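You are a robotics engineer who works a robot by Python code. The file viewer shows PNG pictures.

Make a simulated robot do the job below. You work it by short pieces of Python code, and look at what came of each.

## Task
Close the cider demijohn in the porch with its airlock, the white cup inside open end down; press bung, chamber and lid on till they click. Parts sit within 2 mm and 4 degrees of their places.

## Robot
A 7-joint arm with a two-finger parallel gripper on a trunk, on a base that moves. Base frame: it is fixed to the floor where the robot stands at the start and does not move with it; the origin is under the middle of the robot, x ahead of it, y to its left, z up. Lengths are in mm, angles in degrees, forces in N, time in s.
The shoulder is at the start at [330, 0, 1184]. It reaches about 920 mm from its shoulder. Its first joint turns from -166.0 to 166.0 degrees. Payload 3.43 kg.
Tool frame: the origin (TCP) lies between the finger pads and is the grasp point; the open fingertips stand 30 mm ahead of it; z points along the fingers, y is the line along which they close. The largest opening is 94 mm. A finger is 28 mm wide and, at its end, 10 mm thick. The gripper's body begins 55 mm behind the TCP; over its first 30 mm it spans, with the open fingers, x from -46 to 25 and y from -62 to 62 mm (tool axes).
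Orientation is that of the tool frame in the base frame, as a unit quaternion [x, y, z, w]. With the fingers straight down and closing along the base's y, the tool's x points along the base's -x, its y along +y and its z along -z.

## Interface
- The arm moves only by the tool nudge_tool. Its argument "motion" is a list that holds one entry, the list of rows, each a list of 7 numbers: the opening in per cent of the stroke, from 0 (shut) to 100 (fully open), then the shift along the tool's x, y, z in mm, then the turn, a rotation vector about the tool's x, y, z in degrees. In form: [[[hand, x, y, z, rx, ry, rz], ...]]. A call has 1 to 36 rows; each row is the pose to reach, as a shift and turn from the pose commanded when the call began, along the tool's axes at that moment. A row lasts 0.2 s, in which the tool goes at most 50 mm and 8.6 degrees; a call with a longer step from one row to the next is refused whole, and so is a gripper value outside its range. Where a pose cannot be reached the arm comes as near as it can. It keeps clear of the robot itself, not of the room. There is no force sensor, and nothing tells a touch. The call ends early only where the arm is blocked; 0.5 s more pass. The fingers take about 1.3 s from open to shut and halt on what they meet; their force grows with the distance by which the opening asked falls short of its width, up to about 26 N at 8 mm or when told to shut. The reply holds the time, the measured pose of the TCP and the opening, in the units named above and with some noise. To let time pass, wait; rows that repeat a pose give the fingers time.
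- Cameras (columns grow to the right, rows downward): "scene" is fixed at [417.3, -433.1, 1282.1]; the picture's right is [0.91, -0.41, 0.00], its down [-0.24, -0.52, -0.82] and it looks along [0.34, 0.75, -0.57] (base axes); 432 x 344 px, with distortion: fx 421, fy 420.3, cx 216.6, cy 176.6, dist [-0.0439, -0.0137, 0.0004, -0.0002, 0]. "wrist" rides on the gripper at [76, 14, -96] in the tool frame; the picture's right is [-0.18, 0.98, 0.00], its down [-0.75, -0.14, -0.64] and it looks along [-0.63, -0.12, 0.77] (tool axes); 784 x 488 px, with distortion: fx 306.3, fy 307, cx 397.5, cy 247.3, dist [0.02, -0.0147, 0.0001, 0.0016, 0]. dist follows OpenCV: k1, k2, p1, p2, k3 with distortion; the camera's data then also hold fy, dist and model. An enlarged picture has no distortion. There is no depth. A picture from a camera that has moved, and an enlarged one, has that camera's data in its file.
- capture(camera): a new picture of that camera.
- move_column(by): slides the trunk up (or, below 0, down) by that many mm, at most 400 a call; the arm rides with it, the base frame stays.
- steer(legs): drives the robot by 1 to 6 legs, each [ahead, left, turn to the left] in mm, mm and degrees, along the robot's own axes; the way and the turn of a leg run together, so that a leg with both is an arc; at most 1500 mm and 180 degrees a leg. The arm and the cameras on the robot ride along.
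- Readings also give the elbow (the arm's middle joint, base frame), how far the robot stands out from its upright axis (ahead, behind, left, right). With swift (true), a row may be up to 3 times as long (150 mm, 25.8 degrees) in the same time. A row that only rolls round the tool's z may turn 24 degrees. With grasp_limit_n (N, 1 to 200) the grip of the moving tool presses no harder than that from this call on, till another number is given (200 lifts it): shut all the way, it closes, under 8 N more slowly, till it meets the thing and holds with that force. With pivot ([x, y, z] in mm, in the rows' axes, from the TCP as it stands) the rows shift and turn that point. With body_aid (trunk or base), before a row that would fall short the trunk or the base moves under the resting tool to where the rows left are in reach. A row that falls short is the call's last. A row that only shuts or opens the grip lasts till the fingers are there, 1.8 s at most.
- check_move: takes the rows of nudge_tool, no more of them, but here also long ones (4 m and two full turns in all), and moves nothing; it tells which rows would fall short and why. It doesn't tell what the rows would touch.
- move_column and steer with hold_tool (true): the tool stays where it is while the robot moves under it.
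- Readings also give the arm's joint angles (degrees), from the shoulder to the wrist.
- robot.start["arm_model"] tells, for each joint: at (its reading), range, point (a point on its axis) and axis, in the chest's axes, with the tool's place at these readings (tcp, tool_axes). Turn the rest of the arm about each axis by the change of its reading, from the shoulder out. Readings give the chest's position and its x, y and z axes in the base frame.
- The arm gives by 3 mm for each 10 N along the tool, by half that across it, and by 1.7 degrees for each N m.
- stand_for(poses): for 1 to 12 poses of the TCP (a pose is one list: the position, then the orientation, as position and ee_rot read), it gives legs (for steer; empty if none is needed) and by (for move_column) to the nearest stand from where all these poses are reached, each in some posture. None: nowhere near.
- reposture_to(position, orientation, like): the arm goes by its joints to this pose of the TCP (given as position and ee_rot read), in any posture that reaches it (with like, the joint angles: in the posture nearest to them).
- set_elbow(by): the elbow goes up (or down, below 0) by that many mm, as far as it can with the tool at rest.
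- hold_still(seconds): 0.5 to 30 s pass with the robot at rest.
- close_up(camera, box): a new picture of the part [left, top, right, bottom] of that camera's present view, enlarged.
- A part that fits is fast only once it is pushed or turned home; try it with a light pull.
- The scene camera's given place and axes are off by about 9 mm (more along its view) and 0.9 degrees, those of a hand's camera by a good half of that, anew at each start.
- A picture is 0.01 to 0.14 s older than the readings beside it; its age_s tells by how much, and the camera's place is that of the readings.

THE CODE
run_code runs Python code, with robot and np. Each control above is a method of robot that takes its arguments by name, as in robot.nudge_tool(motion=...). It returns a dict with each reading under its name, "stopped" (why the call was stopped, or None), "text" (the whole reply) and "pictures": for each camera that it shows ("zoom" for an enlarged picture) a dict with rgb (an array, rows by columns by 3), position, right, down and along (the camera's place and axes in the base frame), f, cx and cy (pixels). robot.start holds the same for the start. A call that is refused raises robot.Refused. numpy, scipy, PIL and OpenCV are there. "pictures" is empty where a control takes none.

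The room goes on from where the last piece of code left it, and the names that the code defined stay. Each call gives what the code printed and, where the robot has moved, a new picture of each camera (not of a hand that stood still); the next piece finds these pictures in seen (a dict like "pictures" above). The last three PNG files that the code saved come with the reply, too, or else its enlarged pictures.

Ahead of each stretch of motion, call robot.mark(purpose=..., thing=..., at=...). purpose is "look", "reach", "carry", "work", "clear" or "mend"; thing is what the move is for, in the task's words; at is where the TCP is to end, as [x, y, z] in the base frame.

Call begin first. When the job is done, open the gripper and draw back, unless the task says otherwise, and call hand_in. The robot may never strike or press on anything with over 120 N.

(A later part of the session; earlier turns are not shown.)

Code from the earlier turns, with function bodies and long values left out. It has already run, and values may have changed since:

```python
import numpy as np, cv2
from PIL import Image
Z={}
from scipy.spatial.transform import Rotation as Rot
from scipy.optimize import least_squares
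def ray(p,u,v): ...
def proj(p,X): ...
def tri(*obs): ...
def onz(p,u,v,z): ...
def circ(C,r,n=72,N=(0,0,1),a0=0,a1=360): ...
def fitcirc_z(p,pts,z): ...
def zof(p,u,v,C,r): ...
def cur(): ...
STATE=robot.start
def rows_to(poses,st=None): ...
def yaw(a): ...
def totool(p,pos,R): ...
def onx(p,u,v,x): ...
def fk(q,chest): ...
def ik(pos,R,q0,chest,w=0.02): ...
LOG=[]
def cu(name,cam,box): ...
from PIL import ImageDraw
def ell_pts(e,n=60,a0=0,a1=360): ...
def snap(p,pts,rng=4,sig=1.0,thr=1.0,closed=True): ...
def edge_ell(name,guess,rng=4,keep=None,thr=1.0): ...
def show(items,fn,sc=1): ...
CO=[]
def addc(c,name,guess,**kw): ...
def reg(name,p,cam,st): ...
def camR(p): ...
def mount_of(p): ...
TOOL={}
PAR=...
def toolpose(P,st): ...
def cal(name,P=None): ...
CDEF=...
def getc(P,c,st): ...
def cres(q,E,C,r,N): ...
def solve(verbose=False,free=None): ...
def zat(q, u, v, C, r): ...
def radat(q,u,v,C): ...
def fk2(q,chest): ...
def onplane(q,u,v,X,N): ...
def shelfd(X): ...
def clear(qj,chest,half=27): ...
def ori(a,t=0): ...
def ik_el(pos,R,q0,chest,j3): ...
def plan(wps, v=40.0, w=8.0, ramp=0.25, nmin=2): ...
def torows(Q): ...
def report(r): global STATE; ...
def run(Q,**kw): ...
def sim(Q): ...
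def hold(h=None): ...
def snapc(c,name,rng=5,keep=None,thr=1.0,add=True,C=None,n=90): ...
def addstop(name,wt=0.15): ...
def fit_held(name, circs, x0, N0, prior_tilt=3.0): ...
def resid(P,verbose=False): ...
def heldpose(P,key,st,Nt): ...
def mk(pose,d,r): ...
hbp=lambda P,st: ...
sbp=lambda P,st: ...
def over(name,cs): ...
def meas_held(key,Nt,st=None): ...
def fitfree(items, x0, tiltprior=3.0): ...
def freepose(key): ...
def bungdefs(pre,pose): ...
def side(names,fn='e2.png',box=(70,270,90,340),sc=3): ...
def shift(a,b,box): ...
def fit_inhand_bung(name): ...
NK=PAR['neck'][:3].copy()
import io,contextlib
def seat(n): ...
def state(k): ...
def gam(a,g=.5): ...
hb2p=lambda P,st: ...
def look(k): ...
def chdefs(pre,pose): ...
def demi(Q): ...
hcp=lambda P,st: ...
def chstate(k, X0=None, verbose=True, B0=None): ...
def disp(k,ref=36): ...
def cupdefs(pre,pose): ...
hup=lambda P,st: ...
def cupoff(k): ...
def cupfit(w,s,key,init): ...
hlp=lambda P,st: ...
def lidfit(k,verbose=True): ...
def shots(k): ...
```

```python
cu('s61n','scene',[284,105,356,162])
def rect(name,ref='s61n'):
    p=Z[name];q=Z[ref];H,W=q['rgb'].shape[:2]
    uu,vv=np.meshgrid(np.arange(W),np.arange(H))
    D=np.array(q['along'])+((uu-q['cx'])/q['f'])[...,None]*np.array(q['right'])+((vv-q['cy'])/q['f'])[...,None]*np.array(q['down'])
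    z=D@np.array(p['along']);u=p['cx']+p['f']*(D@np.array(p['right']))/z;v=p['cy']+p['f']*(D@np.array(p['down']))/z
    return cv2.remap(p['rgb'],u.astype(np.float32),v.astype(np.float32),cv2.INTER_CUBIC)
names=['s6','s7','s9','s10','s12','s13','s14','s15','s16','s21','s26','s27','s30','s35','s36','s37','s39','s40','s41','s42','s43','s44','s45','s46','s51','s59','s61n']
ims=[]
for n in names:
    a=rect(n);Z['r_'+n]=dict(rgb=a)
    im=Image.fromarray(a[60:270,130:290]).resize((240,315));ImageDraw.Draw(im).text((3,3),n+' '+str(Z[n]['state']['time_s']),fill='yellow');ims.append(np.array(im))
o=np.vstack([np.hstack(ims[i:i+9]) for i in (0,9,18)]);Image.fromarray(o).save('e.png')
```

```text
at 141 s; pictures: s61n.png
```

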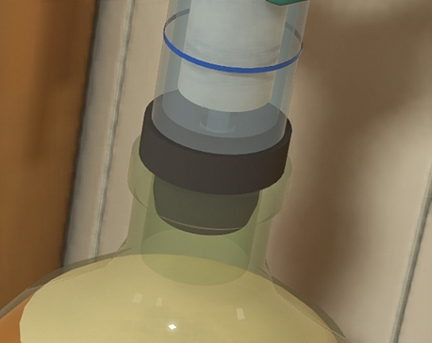

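```python
Image.fromarray(o).save('e.png')
for n in names:
    a=shift('r_s61n','r_'+n,(160,212,250,242));b=shift('r_s61n','r_'+n,(110,245,300,290))
    try: print(n,Z[n]['state']['time_s'],'plug',a,'glass',b,'rel px',np.round(a[0]-b[0],2))
    except Exception: print(n,a,b)
q=cal('s61n');P0=proj(q,np.array([NK+[0,0,-18],NK+[0,0,-17],NK+[1,0,-18],NK+[0,1,-18]]));print(P0[1:]-P0[0])
```

```text
s6 13.8 plug (array([-1.61, -1.18]), 0.964) glass (array([-0.04, -0.01]), 0.997) rel px [-1.56 -1.16]
s7 15.8 plug (array([  0.81, -13.83]), 0.974) glass (array([ 0.  , -0.01]), 0.998) rel px [  0.81 -13.82]
s9 19.4 plug (array([-0.09,  0.07]), 0.997) glass (array([ 0.03, -0.02]), 0.998) rel px [-0.12  0.09]
s10 20.5 plug (array([ 1.77, -6.59]), 0.963) glass (array([ 0.01, -0.02]), 0.998) rel px [ 1.77 -6.57]
s12 23.8 plug (array([-0.3 , -0.13]), 0.991) glass (array([-0.02, -0.02]), 0.998) rel px [-0.28 -0.11]
s13 25.7 plug (array([ 1.9 , -9.55]), 0.964) glass (array([-0.  , -0.01]), 0.998) rel px [ 1.9  -9.53]
s14 30.0 plug (array([ 1.23, -0.11]), 0.991) glass (array([-0.01,  0.01]), 0.998) rel px [ 1.24 -0.12]
s15 34.8 plug (array([ 1.32, -0.35]), 0.976) glass (array([-0.02, -0.01]), 0.999) rel px [ 1.33 -0.34]
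s16 35.7 plug (array([-0.24, -2.14]), 0.948) glass (array([-0.  , -0.01]), 0.998) rel px [-0.24 -2.13]
s21 48.1 plug (array([ 3.12, -0.4 ]), 0.966) glass (array([-0.01,  0.02]), 0.999) rel px [ 3.13 -0.42]
s26 61.2 plug (array([-3.2 ,  0.37]), 0.966) glass (array([-0.  , -0.03]), 0.998) rel px [-3.19  0.39]
s27 63.4 plug (array([-2.28, -6.82]), 0.965) glass (array([-0.01, -0.03]), 0.998) rel px [-2.27 -6.8 ]
s30 77.4 plug (array([-0.55,  0.14]), 0.99) glass (array([ 0., -0.]), 0.999) rel px [-0.56  0.14]
s35 89.2 plug (array([-0.32,  0.11]), 0.99) glass (array([ 0.05, -0.23]), 0.997) rel px [-0.36  0.33]
s36 90.5 plug (array([ 0.14, -0.29]), 0.985) glass (array([ 0.03, -0.22]), 0.997) rel px [ 0.11 -0.08]
s37 92.2 plug (array([ 1.12, -1.88]), 0.947) glass (array([ 0.05, -0.22]), 0.997) rel px [ 1.07 -1.67]
s39 94.9 plug (array([ 0.8 , -0.13]), 0.991) glass (array([ 0.03, -0.22]), 0.997) rel px [0.77 0.09]
s40 97.0 plug (array([-2.9 , -0.23]), 0.981) glass (array([ 0.04, -0.23]), 0.997) rel px [-2.94  0.  ]
s41 100.2 plug (array([-3.07, -0.28]), 0.981) glass (array([-0.02, -0.01]), 0.998) rel px [-3.05 -0.27]
s42 103.7 plug (array([-0.07, -0.73]), 0.97) glass (array([-0.06, -0.06]), 0.991) rel px [-0.01 -0.67]
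s43 104.8 plug (array([-0.03, -0.75]), 0.97) glass (array([-0.06, -0.05]), 0.992) rel px [ 0.02 -0.7 ]
s44 107.4 plug (array([0.01, 0.04]), 0.994) glass (array([-0.07, -0.07]), 0.989) rel px [0.08 0.1 ]
s45 108.9 plug (array([0.03, 0.  ]), 0.995) glass (array([-0.06, -0.08]), 0.989) rel px [0.08 0.08]
s46 111.6 plug (array([ 0.08, -0.16]), 0.992) glass (array([-0.18, -1.36]), 0.987) rel px [0.27 1.2 ]
s51 None None
s59 None None
s61n 140.6 plug (array([-0.01,  0.01]), 1.0) glass (array([0.01, 0.  ]), 1.0) rel px [-0.02  0.  ]
[[ 0.51 -2.9 ]
 [ 2.79 -0.71]
 [-2.   -1.6 ]]
at 141 s; pictures: none, as the robot has not moved
```

```python
def chamb(s):
    # lateral shift (scene px) of chamber silhouettes at two heights, and of the blue line, against s54
    out=[]
    for box in ((143,222,165,262),(262,225,286,262),(170,252,260,275)):
        out.append(shift('s54',s,box)[0])
    return np.round(np.array(out),2)
def lidsc(k):
    s='s%s'%k;q=cal(s);key='hl%s'%k
    Eb=[x[2] for x in CO if x[0]==key+'_b' and x[1]==s][0];Er=[x[2] for x in CO if x[0]==key+'_r' and x[1]==s][0]
    C0=PAR['c2'][:3];Nz=(0,0,1);side_=np.array([.755,-.656,0])
    f=lambda x:np.r_[cres(q,Eb,C0+side_*x[0]+[0,0,x[1]-PAR['ldim'][1]],PAR['ldim'][0],Nz),cres(q,Er,C0+side_*x[0]+[0,0,x[1]-1],PAR['ldim'][0],Nz)]
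    return np.round(least_squares(f,[0,4.4],loss='soft_l1',f_scale=.5).x,2)
for k in (55,56,57,58,59,60,61): print(k,'lid side,z',lidsc(k),'chamber',chamb('s%s'%k).tolist())
side(['w56','w57','w59','w60'],fn='e2.png',box=(90,260,230,500),sc=2)
```

```text
55 lid side,z [0.06 7.67] chamber [[0.09, -0.28], [-0.18, -0.28], [0.81, -0.23]]
56 lid side,z [0.1  4.42] chamber [[0.54, 0.15], [0.38, 0.3], [0.74, 0.0]]
57 lid side,z [0.09 7.98] chamber [[0.08, 0.08], [0.2, 0.33], [-0.5, 0.17]]
58 lid side,z [-0.39  5.22] chamber [[-0.02, 0.17], [0.12, 0.23], [-0.58, 0.15]]
59 lid side,z [-0.18  4.32] chamber [[-0.09, 0.14], [-0.11, -0.09], [-0.19, 0.04]]
60 lid side,z [-0.04  4.4 ] chamber [[0.15, -0.07], [0.13, 0.18], [0.13, 0.05]]
61 lid side,z [0.2  7.52] chamber [[0.14, -0.04], [0.14, 0.22], [0.0, 0.09]]
at 141 s; pictures: none, as the robot has not moved
```

```python
print([(k,Z[k]['state']['time_s'],round(Z[k]['f'])) for k in Z if k.startswith('w') and 'state' in Z[k]])
nm=['w39','w40','w41','w42','w44','w45']
nm=[n for n in nm if n in Z]
show([(n,[]) for n in nm],'e.png')
a=np.hstack([Z['r_'+n]['rgb'][60:270,120:310] for n in ('s40','s41','s42','s43','s44')]);Image.fromarray(a).resize((a.shape[1]*2,a.shape[0]*2),Image.BICUBIC).save('e2.png')
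```

```text
[('w_all', 0.0, 519), ('w_bung', 0.0, 1851), ('w_lid', 0.0, 1840), ('w_neck', 0.0, 1841), ('w_fL', 0.0, 1500), ('w_fR', 0.0, 1503), ('w1_bung', 3.6, 1834), ('w1_ch', 3.6, 1056), ('w1_f', 3.6, 1002), ('w1_ch2', 3.6, 1826), ('w2_bung', 5.7, 1094), ('w2_ch', 5.7, 776), ('w3_bung', 7.2, 1094), ('w4', 11.4, 1094), ('w4b', 11.4, 1094), ('w5', 12.2, 1094), ('w6', 13.8, 1094), ('w7', 15.8, 1094), ('w8', 17.3, 1094), ('w8_ch', 17.3, 1498), ('w9', 19.4, 1094), ('w10', 20.5, 1094), ('w11', 22.2, 1094), ('w12', 23.8, 1094), ('w13', 25.7, 1094), ('w14', 30.0, 1094), ('w15', 34.8, 1094), ('w16', 35.7, 1094), ('w17', 37.3, 1094), ('w18', 41.5, 1094), ('w19', 43.2, 1094), ('w20', 44.8, 1094), ('w21', 48.1, 1094), ('w22', 51.6, 1094), ('w23', 52.5, 1094), ('w24', 54.9, 1094), ('w24z', 54.9, 1307), ('w25', 57.7, 1094), ('w26', 61.2, 1094), ('w27', 63.4, 1094), ('w28', 67.5, 1094), ('w29', 69.1, 1094), ('w30', 77.4, 1094), ('w30_ch', 77.4, 1672), ('w31', 80.8, 1003), ('w31b', 80.8, 1004), ('w32', 82.0, 1004), ('w33', 85.8, 1004), ('w33b', 85.8, 1337), ('w34', 88.1, 1004), ('w35', 89.2, 1004), ('w36', 90.5, 1004), ('w37', 92.2, 1004), ('w38', 93.6, 1004), ('w39', 94.9, 1004), ('w40', 97.0, 1004), ('w41', 100.2, 861), ('w42', 103.7, 861), ('w43', 104.8, 861), ('w44', 107.4, 861), ('w45', 108.9, 861), ('w46', 111.6, 1204), ('w47', 115.8, 1094), ('w47lid', 115.8, 1550), ('w48', 121.4, 1146), ('w49', 123.4, 1146), ('w50', 124.7, 1146), ('w51', 128.4, 1094), ('w52', 128.4, 1146), ('w53', 129.2, 1094), ('w54', 133.1, 1094), ('w54b', 133.1, 1094), ('w55', 134.3, 1094), ('w55b', 134.3, 1094), ('w56b', 135.4, 1094), ('w56', 135.4, 1094), ('w57b', 137.1, 1094), ('w57', 137.1, 1094), ('w58b', 137.7, 1094), ('w58', 137.7, 1094), ('w59b', 138.8, 1094), ('w59', 138.8, 1094), ('w60b', 139.8,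 1094), ('w60', 139.8, 1094), ('w61b', 140.6, 1094), ('w61', 140.6, 1094)]
at 141 s; pictures: e.png, e2.png
```

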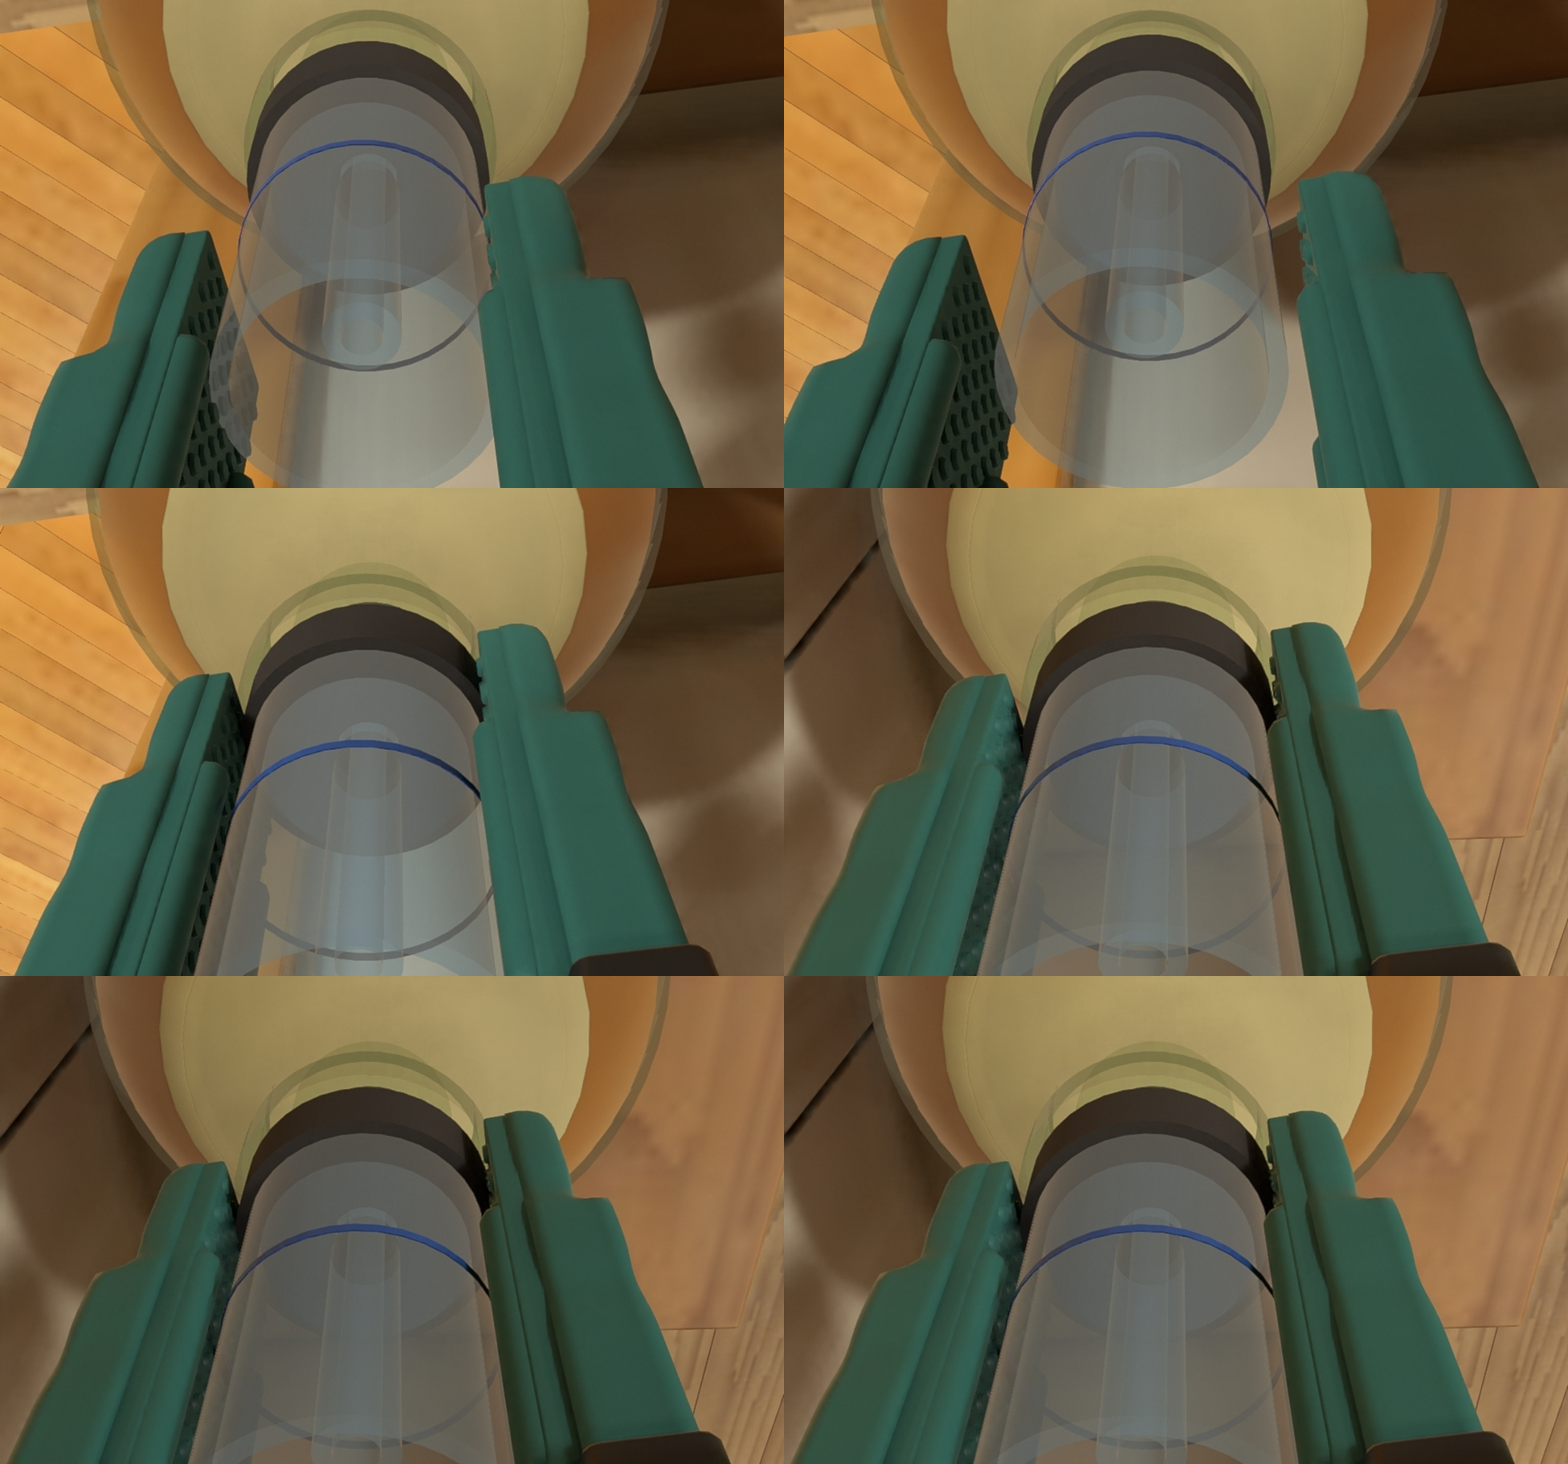

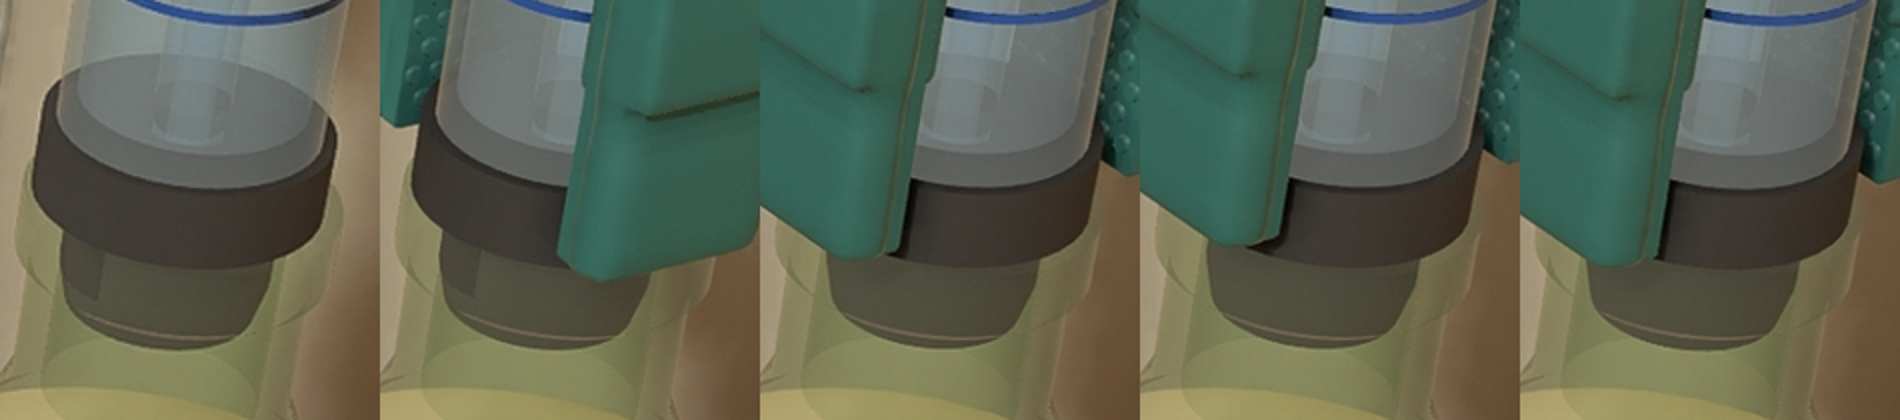

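```python
robot.mark(purpose='carry',thing='lid',at=[848.7,64.9,1014])
run([[848.45,66.3,1012.6,0,0,30],[848.45,66.3,1012.3,0,0,30],[848.45,66.3,1012.3,0,0,58]])
shots(62);lidfit(62)
print('lid side,z',lidsc(62),'chamber',chamb('s62').tolist())
```

```text
t 141.6 stopped None pos [849.8, 65.7, 1013.0] cmd [ 848.45   66.3  1012.3 ] err [ 1.35 -0.6   0.7 ] roterr [-0.11  0.    0.11] w 54.0
  q [-51.8, 79.2, 84.1, 84.9, -78.7, -94.8, -32.2] elbow [585.1, 262.2, 1197.9] chest [330.7, -0.5, 1263.2] base [0.3, 3.7, -0.1] shelf clear 62.8
hand [ 848.63   64.84 1012.51] hand-cmd [ 0.18 -1.46  0.21] held [-0.78 -0.15 14.72 -0.16 -0.4 ] 
lid top [849.42  64.66 997.79] tilt [-0.45 -0.04] vs rim [-0.14 -0.2   5.6 ]
lid side,z [-0.01  5.44] chamber [[0.09, -0.03], [0.08, 0.1], [0.07, 0.03]]
at 142 s; pictures: scene, wrist, w62.png, s62.png, e.png
```

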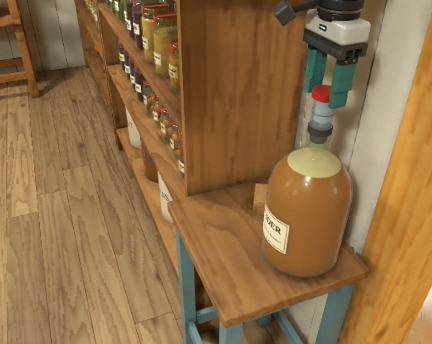

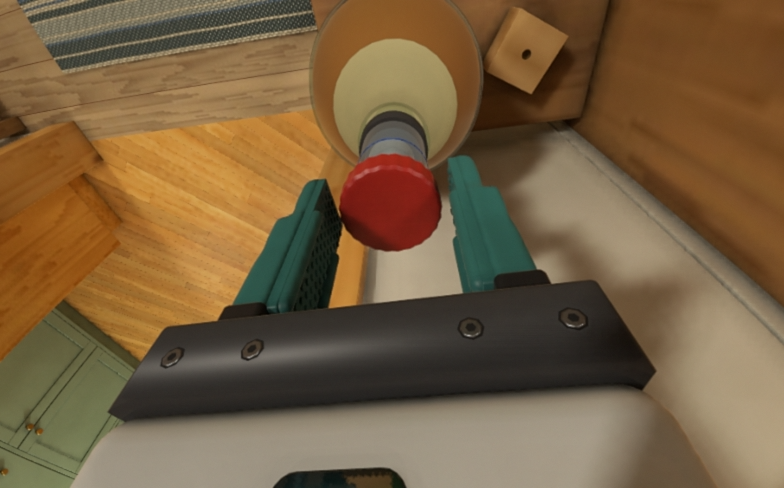

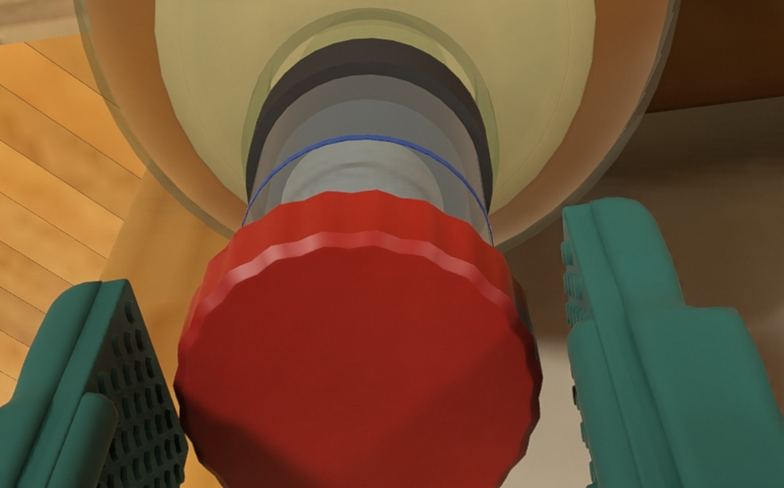

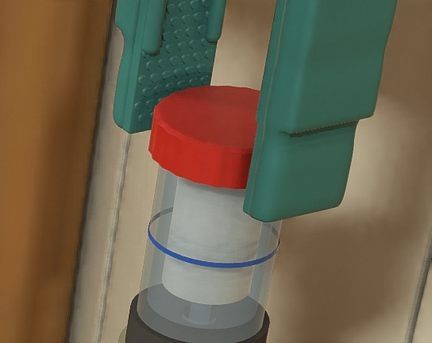

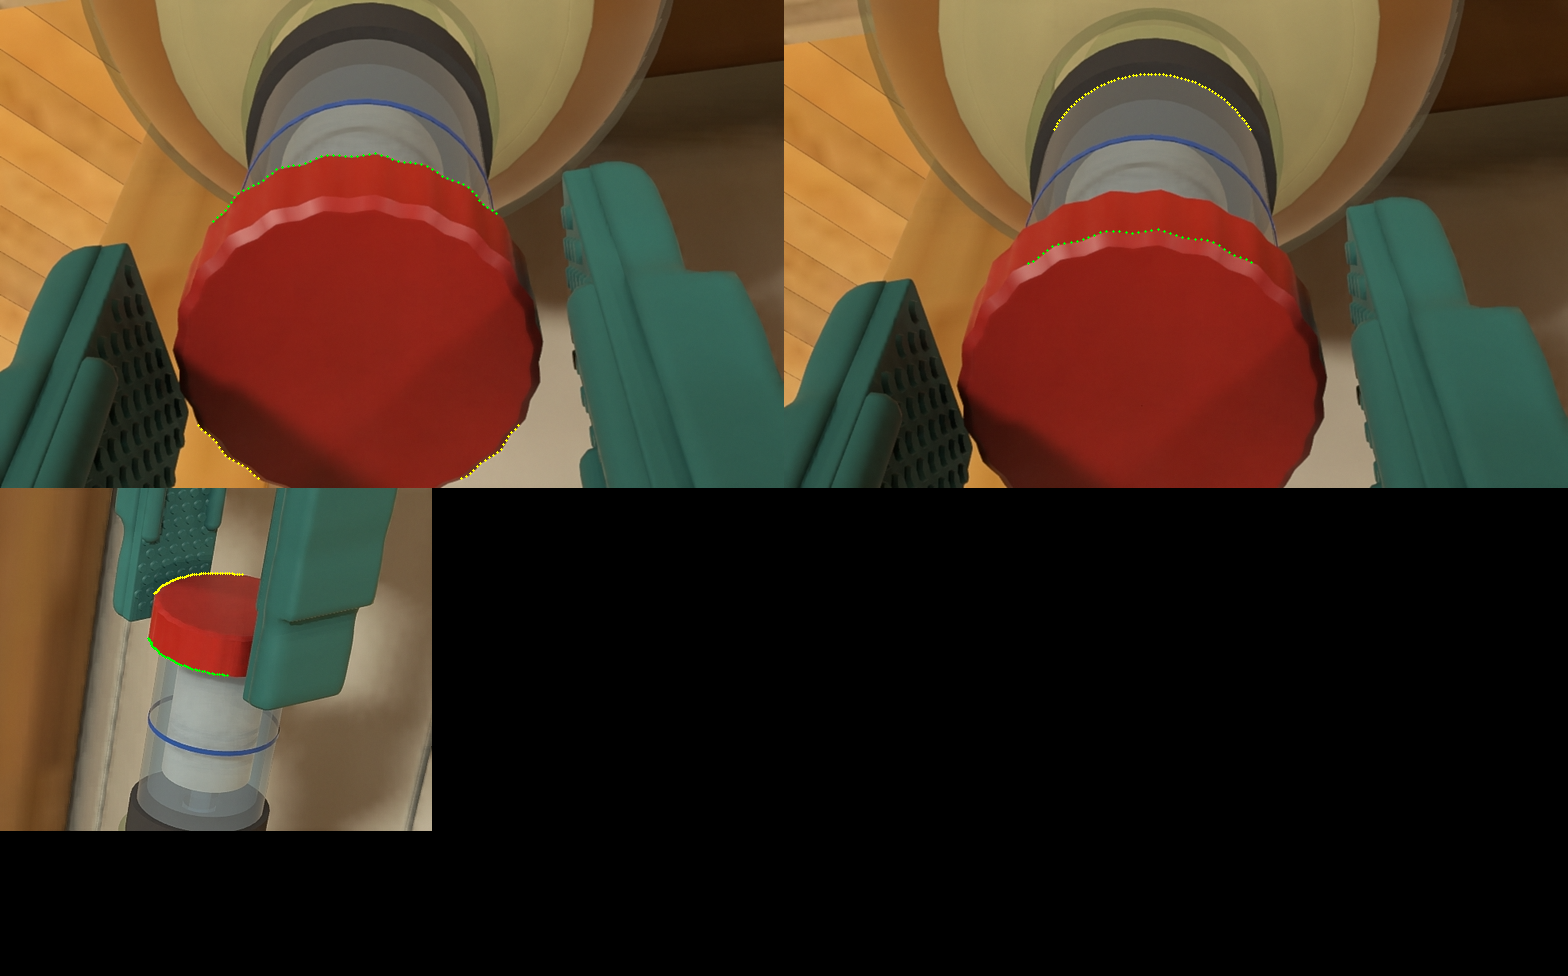

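```python
def ov(name,cs):
    q=cal(name);return (name,[proj(q,circ(np.array(C),r,60,(0,0,1))) for C,r in cs])
for n in ('w6','w8','w18','w20','w26','w39'):
    t=Z[n]['state']['time_s']
    if t not in TOOL: addstop(n)
    PAR.setdefault('d%s'%t,np.zeros(6))
show([ov(n,[(NK,23.),(NK+[0,0,-10],23.),(NK,20.95),(NK+[0,0,12],20.95)]) for n in ('w6','w8','w18','w20','w26','w39')],'e.png')
for n in ['s6','s8','s11','s17','s18','s19','s20','s22','s23','s24','s28','s29','s34','s38']:
    Z['r_'+n]=dict(rgb=rect(n));print(n,Z[n]['state']['time_s'],shift('r_s61n','r_'+n,(160,212,250,242)))
```

```text
s6 13.8 (array([-1.61, -1.18]), 0.964)
s8 17.3 (array([-2.32, -0.82]), 0.98)
s11 22.2 (array([ 0.79, -0.85]), 0.967)
s17 37.3 (array([  6.49, -17.73]), 0.968)
s18 41.5 (array([-0.18, -0.09]), 0.995)
s19 43.2 (array([ 2.72, -0.87]), 0.963)
s20 44.8 (array([ 3.2 , -0.67]), 0.965)
s22 51.6 (array([ 1.91, -1.12]), 0.959)
s23 52.5 (array([ 1.8 , -1.04]), 0.961)
s24 54.9 (array([  0.32, -10.79]), 0.971)
s28 67.5 (array([1.77, 0.02]), 0.992)
s29 69.1 (array([ 1.43, -0.36]), 0.974)
s34 88.1 (array([-2.78, -0.84]), 0.984)
s38 93.6 (array([  1.42, -11.9 ]), 0.97)
at 142 s; pictures: e.png
```

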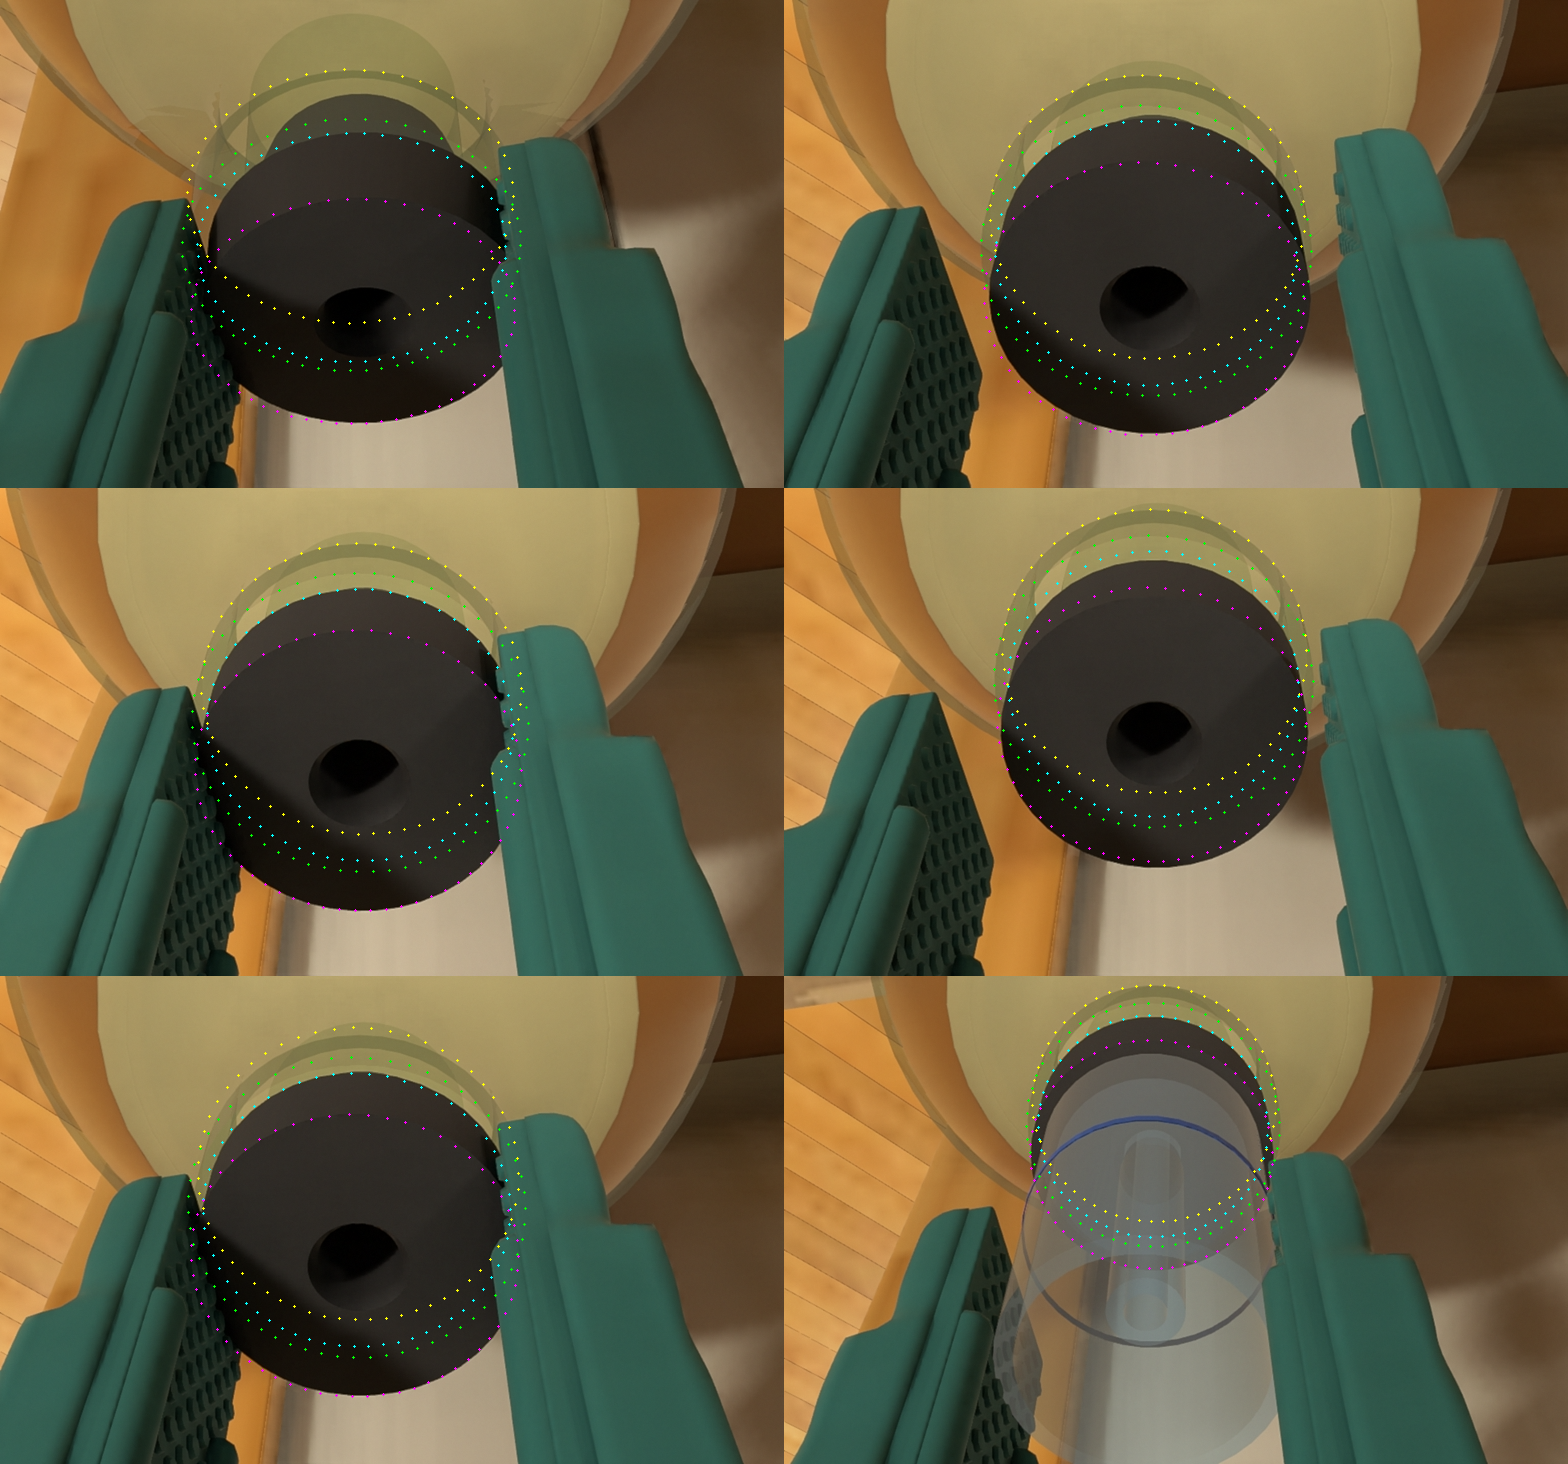

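```python
print(ori(17,-50).as_matrix())
AX=np.array([849.86,65.38])
def cloud():
    a=np.linspace(0,2*np.pi,72,endpoint=False);o={}
    def cyl(r,z0,z1,c=AX): return np.array([[c[0]+r*np.cos(t),c[1]+r*np.sin(t),z] for z in np.linspace(z0,z1,max(2,int((z1-z0)/2)+1)) for t in a])
    o['lid']=np.vstack([cyl(23,985,998,PAR['c2'][:2])]+[cyl(r,998,998.1,PAR['c2'][:2]) for r in (0,6,12,18)])
    o['chamber']=cyl(19,932,985,PAR['c2'][:2]);o['flange']=cyl(21,920,932);o['lip']=cyl(23,908,919.8)
    prof=np.array([[780,80],[800,80],[830,74],[850,66],[870,50],[885,30],[890,24],[908,23]])
    o['body']=np.vstack([cyl(np.interp(z,prof[:,0],prof[:,1]),z,z+.1) for z in range(780,908,4)])
    return o
CL=cloud()
def boxd(X,lo,hi): return np.linalg.norm(np.maximum(np.maximum(np.array(lo)-X,X-np.array(hi)),0),axis=1).min()
def clr(x,w=None):
    R=ori(x[3],x[4]);w=(x[5]*.94 if w is None else w)/2;out={}
    for k,Pn in CL.items():
        X=R.inv().apply(Pn-x[:3]);Xa=X.copy();Xa[:,1]=abs(Xa[:,1])
        f=min(boxd(Xa,[-14,w,8],[14,w+11,30]),boxd(Xa,[-16,w,-55],[16,w+20,8]))
        b=min(boxd(X,[-46,-62,-85],[25,62,-55]),boxd(X,[-55,-65,-220],[55,65,-85]),boxd(X,[50,-12,-122],[102,40,-70]))
        out[k]=(round(f,1),round(b,1))
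    return out
def gpose(yaw,tilt,zc,dx=0.,dy=0.):
    R=ori(yaw,tilt);c=np.r_[AX,zc]+Rot.from_euler('z',yaw,degrees=True).apply([dx,dy,0])
    return c-R.apply([14,0,30])
ERR=np.array([0.4,-1.2,0.8])
for tl in (-45,-50,-55):
    g=gpose(17,tl,922.5);print(tl,g,clr(np.r_[g,17,tl,0],38.7))
G=gpose(17,-50,923)
mid=np.r_[AX+Rot.from_euler('z',8.5,degrees=True).apply([-11,0,0])[:2],990]
Q=plan([(mid-ERR,8.5,-25,66),(G-ERR,17,-50,62)],v=20,w=7)
print(np.round(Q,1));sim(Q)
for x in Q: print(clr(np.r_[x[:3]+ERR,x[3:]]))
```

```text
[[-0.61 -0.29  0.73]
 [-0.19  0.96  0.22]
 [-0.77  0.   -0.64]]
-45 [839.04  62.07 953.61] {'lid': (np.float64(3.5), np.float64(15.0)), 'chamber': (np.float64(0.0), np.float64(27.1)), 'flange': (np.float64(0.0), np.float64(63.4)), 'lip': (np.float64(2.8), np.float64(71.0)), 'body': (np.float64(18.4), np.float64(83.7))}
-50 [836.49  61.29 952.51] {'lid': (np.float64(7.5), np.float64(18.5)), 'chamber': (np.float64(0.0), np.float64(29.9)), 'flange': (np.float64(0.0), np.float64(62.8)), 'lip': (np.float64(2.8), np.float64(69.4)), 'body': (np.float64(18.4), np.float64(81.1))}
-55 [834.04  60.54 951.18] {'lid': (np.float64(11.6), np.float64(22.5)), 'chamber': (np.float64(0.0), np.float64(33.2)), 'flange': (np.float64(0.0), np.float64(62.4)), 'lip': (np.float64(2.8), np.float64(67.9)), 'body': (np.float64(18.4), np.float64(78.5))}
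[[ 847.9   66.3 1011.6    0.4   -1.1   58.6]
 [ 846.1   66.1 1009.2    1.5   -4.4   60.3]
 [ 843.5   65.9 1004.7    3.3   -9.8   62.8]
 [ 841.    65.5  999.     5.4  -15.9   64.8]
 [ 839.2   65.2  992.6    7.5  -22.    65.9]
 [ 838.1   64.7  985.6    9.5  -28.    66. ]
 [ 837.2   64.2  977.6   11.6  -34.1   65.6]
 [ 836.6   63.6  968.6   13.7  -40.2   64.8]
 [ 836.2   63.   959.8   15.5  -45.6   63.5]
 [ 836.1   62.6  954.1   16.6  -48.9   62.4]
 [ 836.1   62.5  952.2   17.   -50.    62. ]]
11 rows; shelf clearance [62.3, 62.3, 64.0, 68.2, 74.3, 82.0, 91.3, 102.0, 112.4, 119.2, 121.4] end q [-66.83  65.02  96.31 120.92 -18.18 -80.5  -71.67] every row is in reach
{'lid': (np.float64(4.3), np.float64(68.9)), 'chamber': (np.float64(8.3), np.float64(82.0)), 'flange': (np.float64(50.7), np.float64(135.0)), 'lip': (np.float64(62.7), np.float64(147.1)), 'body': (np.float64(78.3), np.float64(162.8))}
{'lid': (np.float64(5.2), np.float64(65.4)), 'chamber': (np.float64(9.2), np.float64(78.7)), 'flange': (np.float64(48.2), np.float64(131.4)), 'lip': (np.float64(59.9), np.float64(143.4)), 'body': (np.float64(75.4), np.float64(159.1))}
{'lid': (np.float64(6.3), np.float64(59.4)), 'chamber': (np.float64(10.3), np.float64(72.9)), 'flange': (np.float64(43.2), np.float64(124.9)), 'lip': (np.float64(54.6), np.float64(136.7)), 'body': (np.float64(70.1), np.float64(152.3))}
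{'lid': (np.float64(7.2), np.float64(52.6)), 'chamber': (np.float64(11.2), np.float64(66.2)), 'flange': (np.float64(37.1), np.float64(116.9)), 'lip': (np.float64(48.4), np.float64(128.4)), 'body': (np.float64(63.8), np.float64(143.8))}
{'lid': (np.float64(7.6), np.float64(45.9)), 'chamber': (np.float64(11.6), np.float64(59.4)), 'flange': (np.float64(30.8), np.float64(108.2)), 'lip': (np.float64(41.8), np.float64(119.4)), 'body': (np.float64(57.1), np.float64(134.5))}
{'lid': (np.float64(7.5), np.float64(39.2)), 'chamber': (np.float64(11.5), np.float64(52.5)), 'flange': (np.float64(24.2), np.float64(99.0)), 'lip': (np.float64(34.9), np.float64(109.6)), 'body': (np.float64(50.1), np.float64(124.5))}
{'lid': (np.float64(7.3), np.float64(32.6)), 'chamber': (np.float64(11.3), np.float64(45.6)), 'flange': (np.float64(17.3), np.float64(89.0)), 'lip': (np.float64(27.3), np.float64(99.0)), 'body': (np.float64(42.4), np.float64(113.4))}
{'lid': (np.float64(7.2), np.float64(26.6)), 'chamber': (np.float64(10.9), np.float64(39.1)), 'flange': (np.float64(11.1), np.float64(78.7)), 'lip': (np.float64(19.2), np.float64(87.8)), 'body': (np.float64(34.2), np.float64(101.5))}
{'lid': (np.float64(9.3), np.float64(21.9)), 'chamber': (np.float64(10.3), np.float64(33.8)), 'flange': (np.float64(8.8), np.float64(69.8)), 'lip': (np.float64(11.9), np.float64(77.6)), 'body': (np.float64(26.3), np.float64(90.5))}
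{'lid': (np.float64(12.0), np.float64(19.5)), 'chamber': (np.float64(9.9), np.float64(31.1)), 'flange': (np.float64(8.3), np.float64(64.8)), 'lip': (np.float64(8.0), np.float64(71.7)), 'body': (np.float64(21.4), np.float64(83.7))}
{'lid': (np.float64(13.2), np.float64(18.8)), 'chamber': (np.float64(9.7), np.float64(30.3)), 'flange': (np.float64(8.2), np.float64(63.1)), 'lip': (np.float64(7.0), np.float64(69.7)), 'body': (np.float64(19.8), np.float64(81.5))}
at 142 s; pictures: scene, wrist
```

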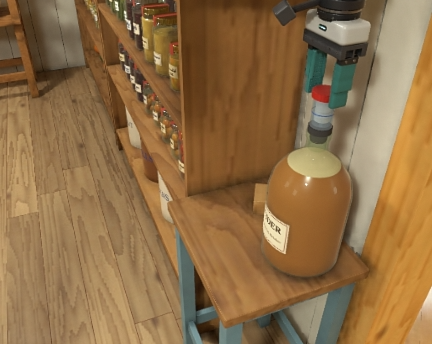

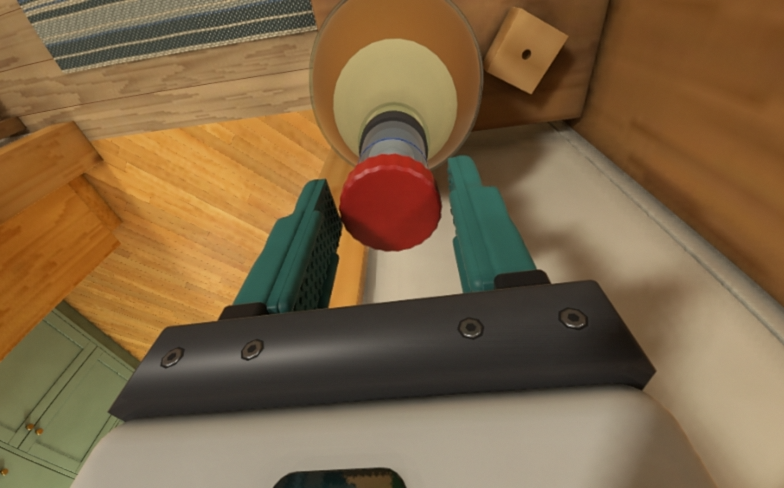

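```python
G=gpose(3,-50,923)
mid=np.r_[AX+Rot.from_euler('z',1.5,degrees=True).apply([-11,0,0])[:2],990]
Q=plan([(mid-ERR,1.5,-25,66),(G-ERR,3,-50,60)],v=20,w=7)
m=sim(Q);cl=[clr(np.r_[x[:3]+ERR,x[3:]]) for x in Q];print({k:min(min(c[k]) for c in cl) for k in CL})
Q2=[np.r_[gpose(y,-50,923)-ERR,y,-50,0] for y in (3,-2,-8,-13)];sim(list(Q)+Q2)
if m>50:
    robot.mark(purpose='mend',thing='bung',at=[float(v) for v in np.round(G,1)])
    run(Q)
    cu('w63','wrist',[280,80,520,229]);cu('s63','scene',[284,105,356,162]);cu('s63t','scene',[285,70,361,130])
    addstop('w63');PAR['d%s'%STATE['time_s']]=np.zeros(6)
```

```text
10 rows; shelf clearance [62.3, 62.3, 64.7, 69.9, 77.5, 87.6, 100.2, 114.3, 124.2, 127.7] end q [-74.54  62.51  95.66 120.08 -24.92 -65.9  -53.27] every row is in reach
{'lid': np.float64(4.4), 'chamber': np.float64(8.4), 'flange': np.float64(7.2), 'lip': np.float64(6.2), 'body': np.float64(19.6)}
14 rows; shelf clearance [62.3, 62.3, 64.7, 69.9, 77.5, 87.6, 100.2, 114.3, 124.2, 127.7, 127.7, 120.3, 109.4, 99.0] end q [-76.97  71.42 100.89 114.73 -39.57 -45.41 -39.34] every row is in reach
t 144.7 stopped None pos [838.1, 66.3, 952.6] cmd [835.5   65.85 952.21] err [2.6  0.45 0.39] roterr [-0.08  0.05 -0.13] w 56.3
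  q [-73.4, 64.1, 96.2, 119.7, -25.1, -65.6, -55.2] elbow [464.3, 310.3, 1095.2] chest [330.6, -0.4, 1264.0] base [0.3, 3.7, -0.1] shelf clear 124.0
at 145 s; pictures: scene, wrist, w63.png, s63.png, s63t.png
```

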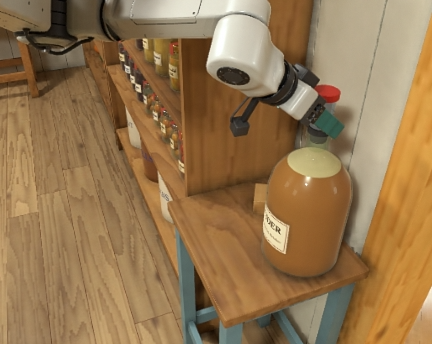

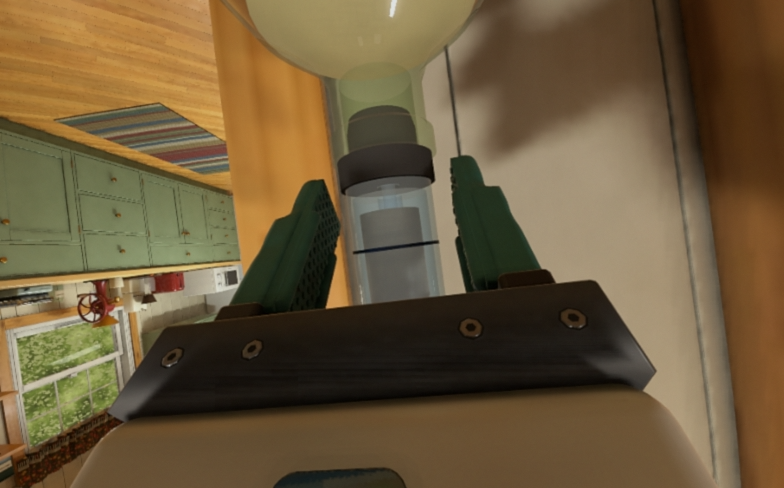

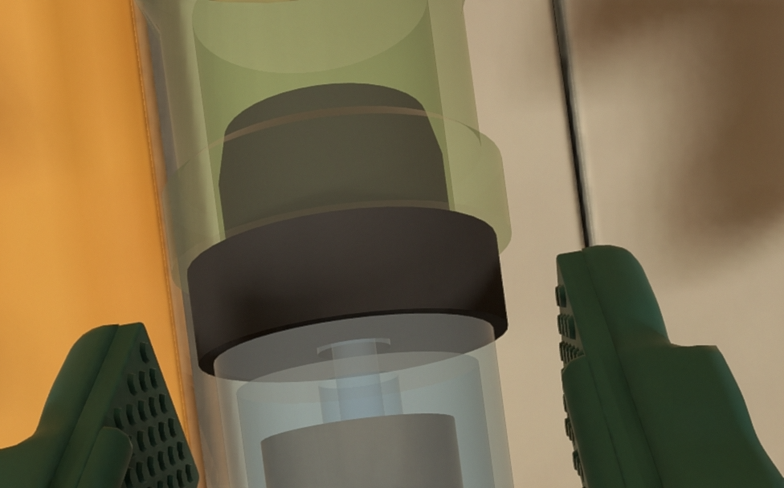

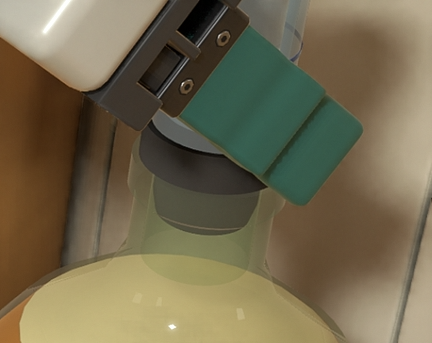

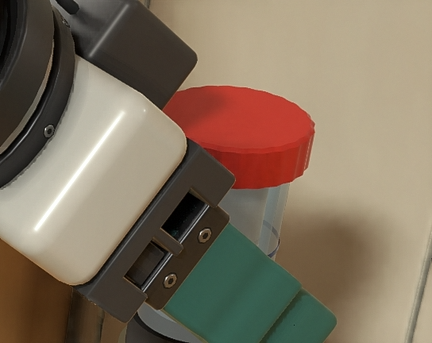

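```python
PAR['b3']=PAR['b2'].copy()
b3=freepose('b3')
CDEF['b3_top']=mk(b3,lambda P:0.,lambda P:20.95);CDEF['b3_fl']=mk(b3,lambda P:11.99,lambda P:20.95);CDEF['b3_bot']=mk(b3,lambda P:29.97,lambda P:13.78)
cu('w63z','wrist',[325,95,455,176+25])
show([over('w63',['b3_top','b3_fl','b3_bot','c2_b','neck_o'])],'e.png',sc=2)
```

```text
at 145 s; pictures: w63z.png, e.png
```

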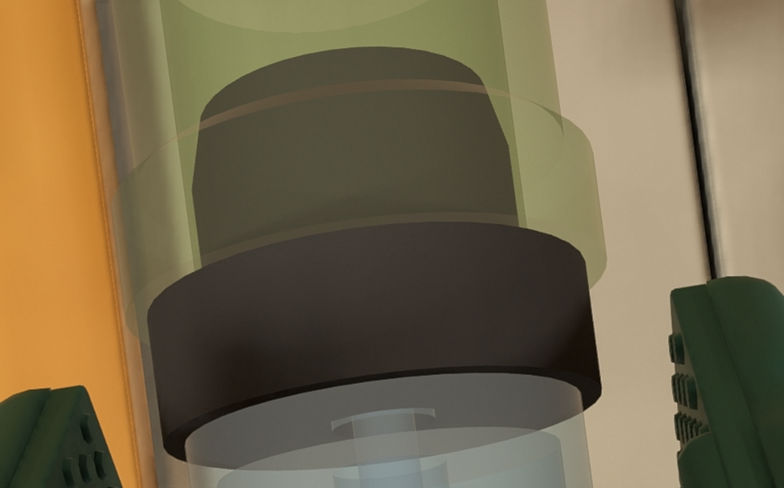

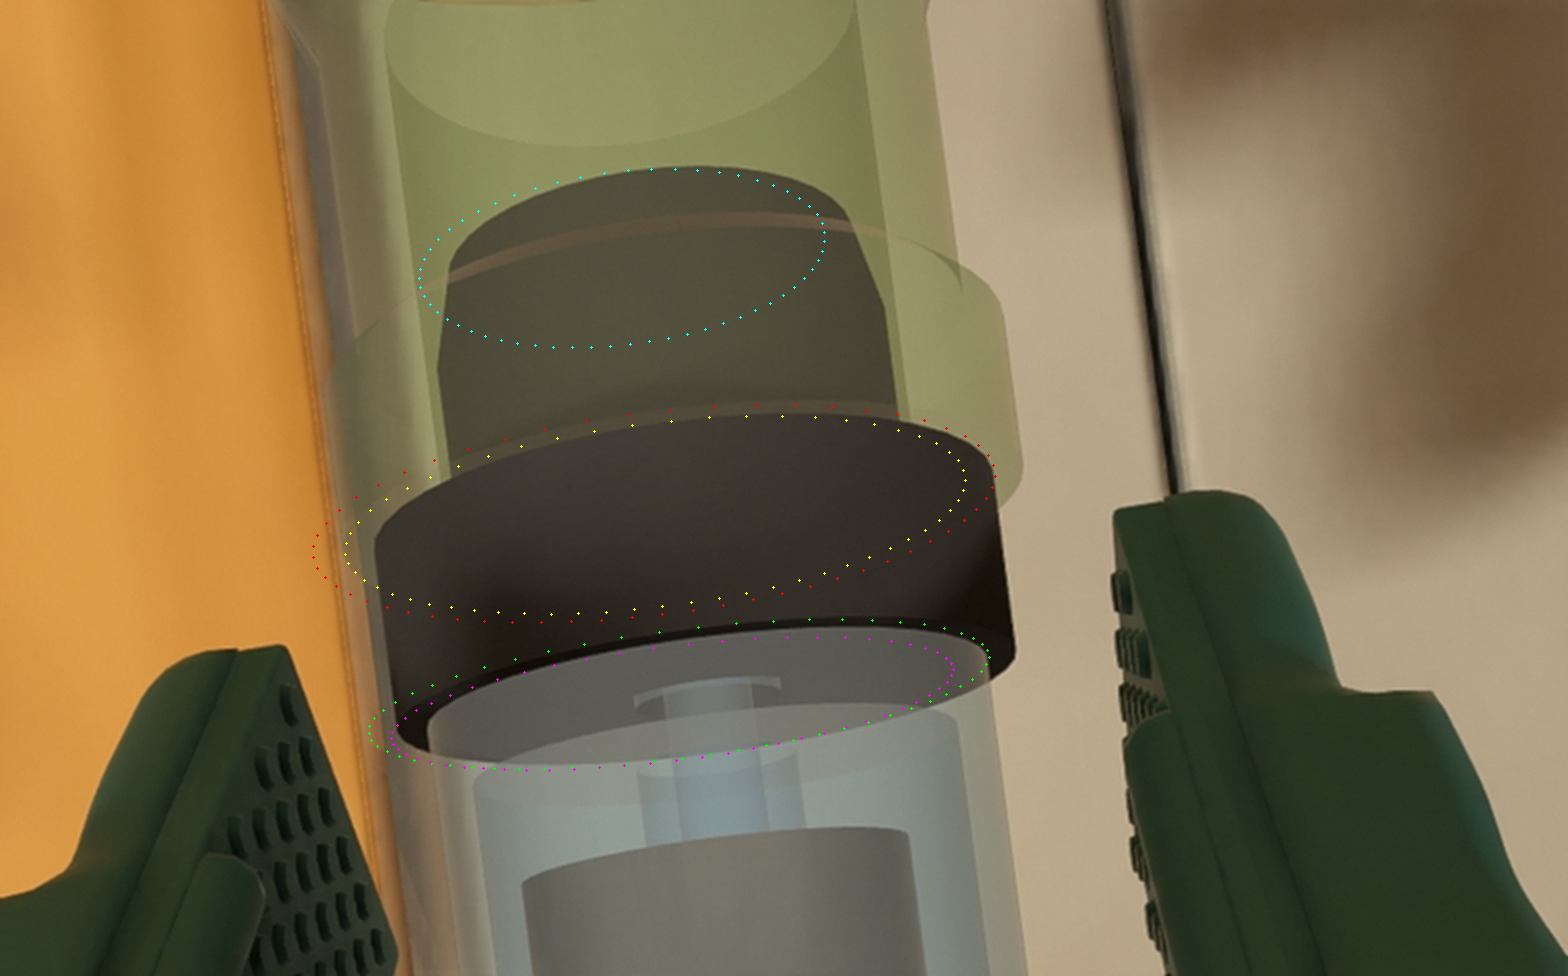

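```python
def handfit(w,y0=0.):
    dk='d%s'%Z[w]['state']['time_s'];PAR[dk][1]=y0 if y0 else PAR[dk][1]
    for it in range(2):
      with contextlib.redirect_stdout(io.StringIO()):
        q=cal(w);st=Z[w]['state']
        def cen(c): return proj(q,getc(PAR,c,st)[0][None])[0]
        a=cen('b3_fl');b=cen('b3_top');c=cen('b3_bot')
        E1=snapc('b3_fl',w,rng=5,keep=lambda u,v:v<a[1]-0.11*(u-a[0])-4,thr=.5,n=240)
        E2=snapc('b3_top',w,rng=4,keep=lambda u,v:v>b[1]-0.11*(u-b[0])-2 and abs(u-b[0])>60,thr=.5,n=240)
        E3=snapc('b3_bot',w,rng=5,keep=lambda u,v:v<c[1]-0.11*(u-c[0])-6,thr=.5,n=200)
        solve(free=[dk])
    show([(w,[E1,E2,E3])],'e.png',sc=1.5)
    t,R=toolpose(PAR,st);print('d',PAR[dk],'hand',t,'hand-cmd',t-Z[w]['cmd']['p'],'corner',t+R.apply([14,0,30])-np.r_[AX,0])
    return t,R
t,R=handfit('w63',-1.85)
```

```text
d [-0.53 -1.78  0.13 -0.05 -0.07 -0.  ] hand [837.36  64.37 952.71] hand-cmd [ 1.87 -1.48  0.5 ] corner [  1.5   -0.36 922.72]
at 145 s; pictures: e.png
```

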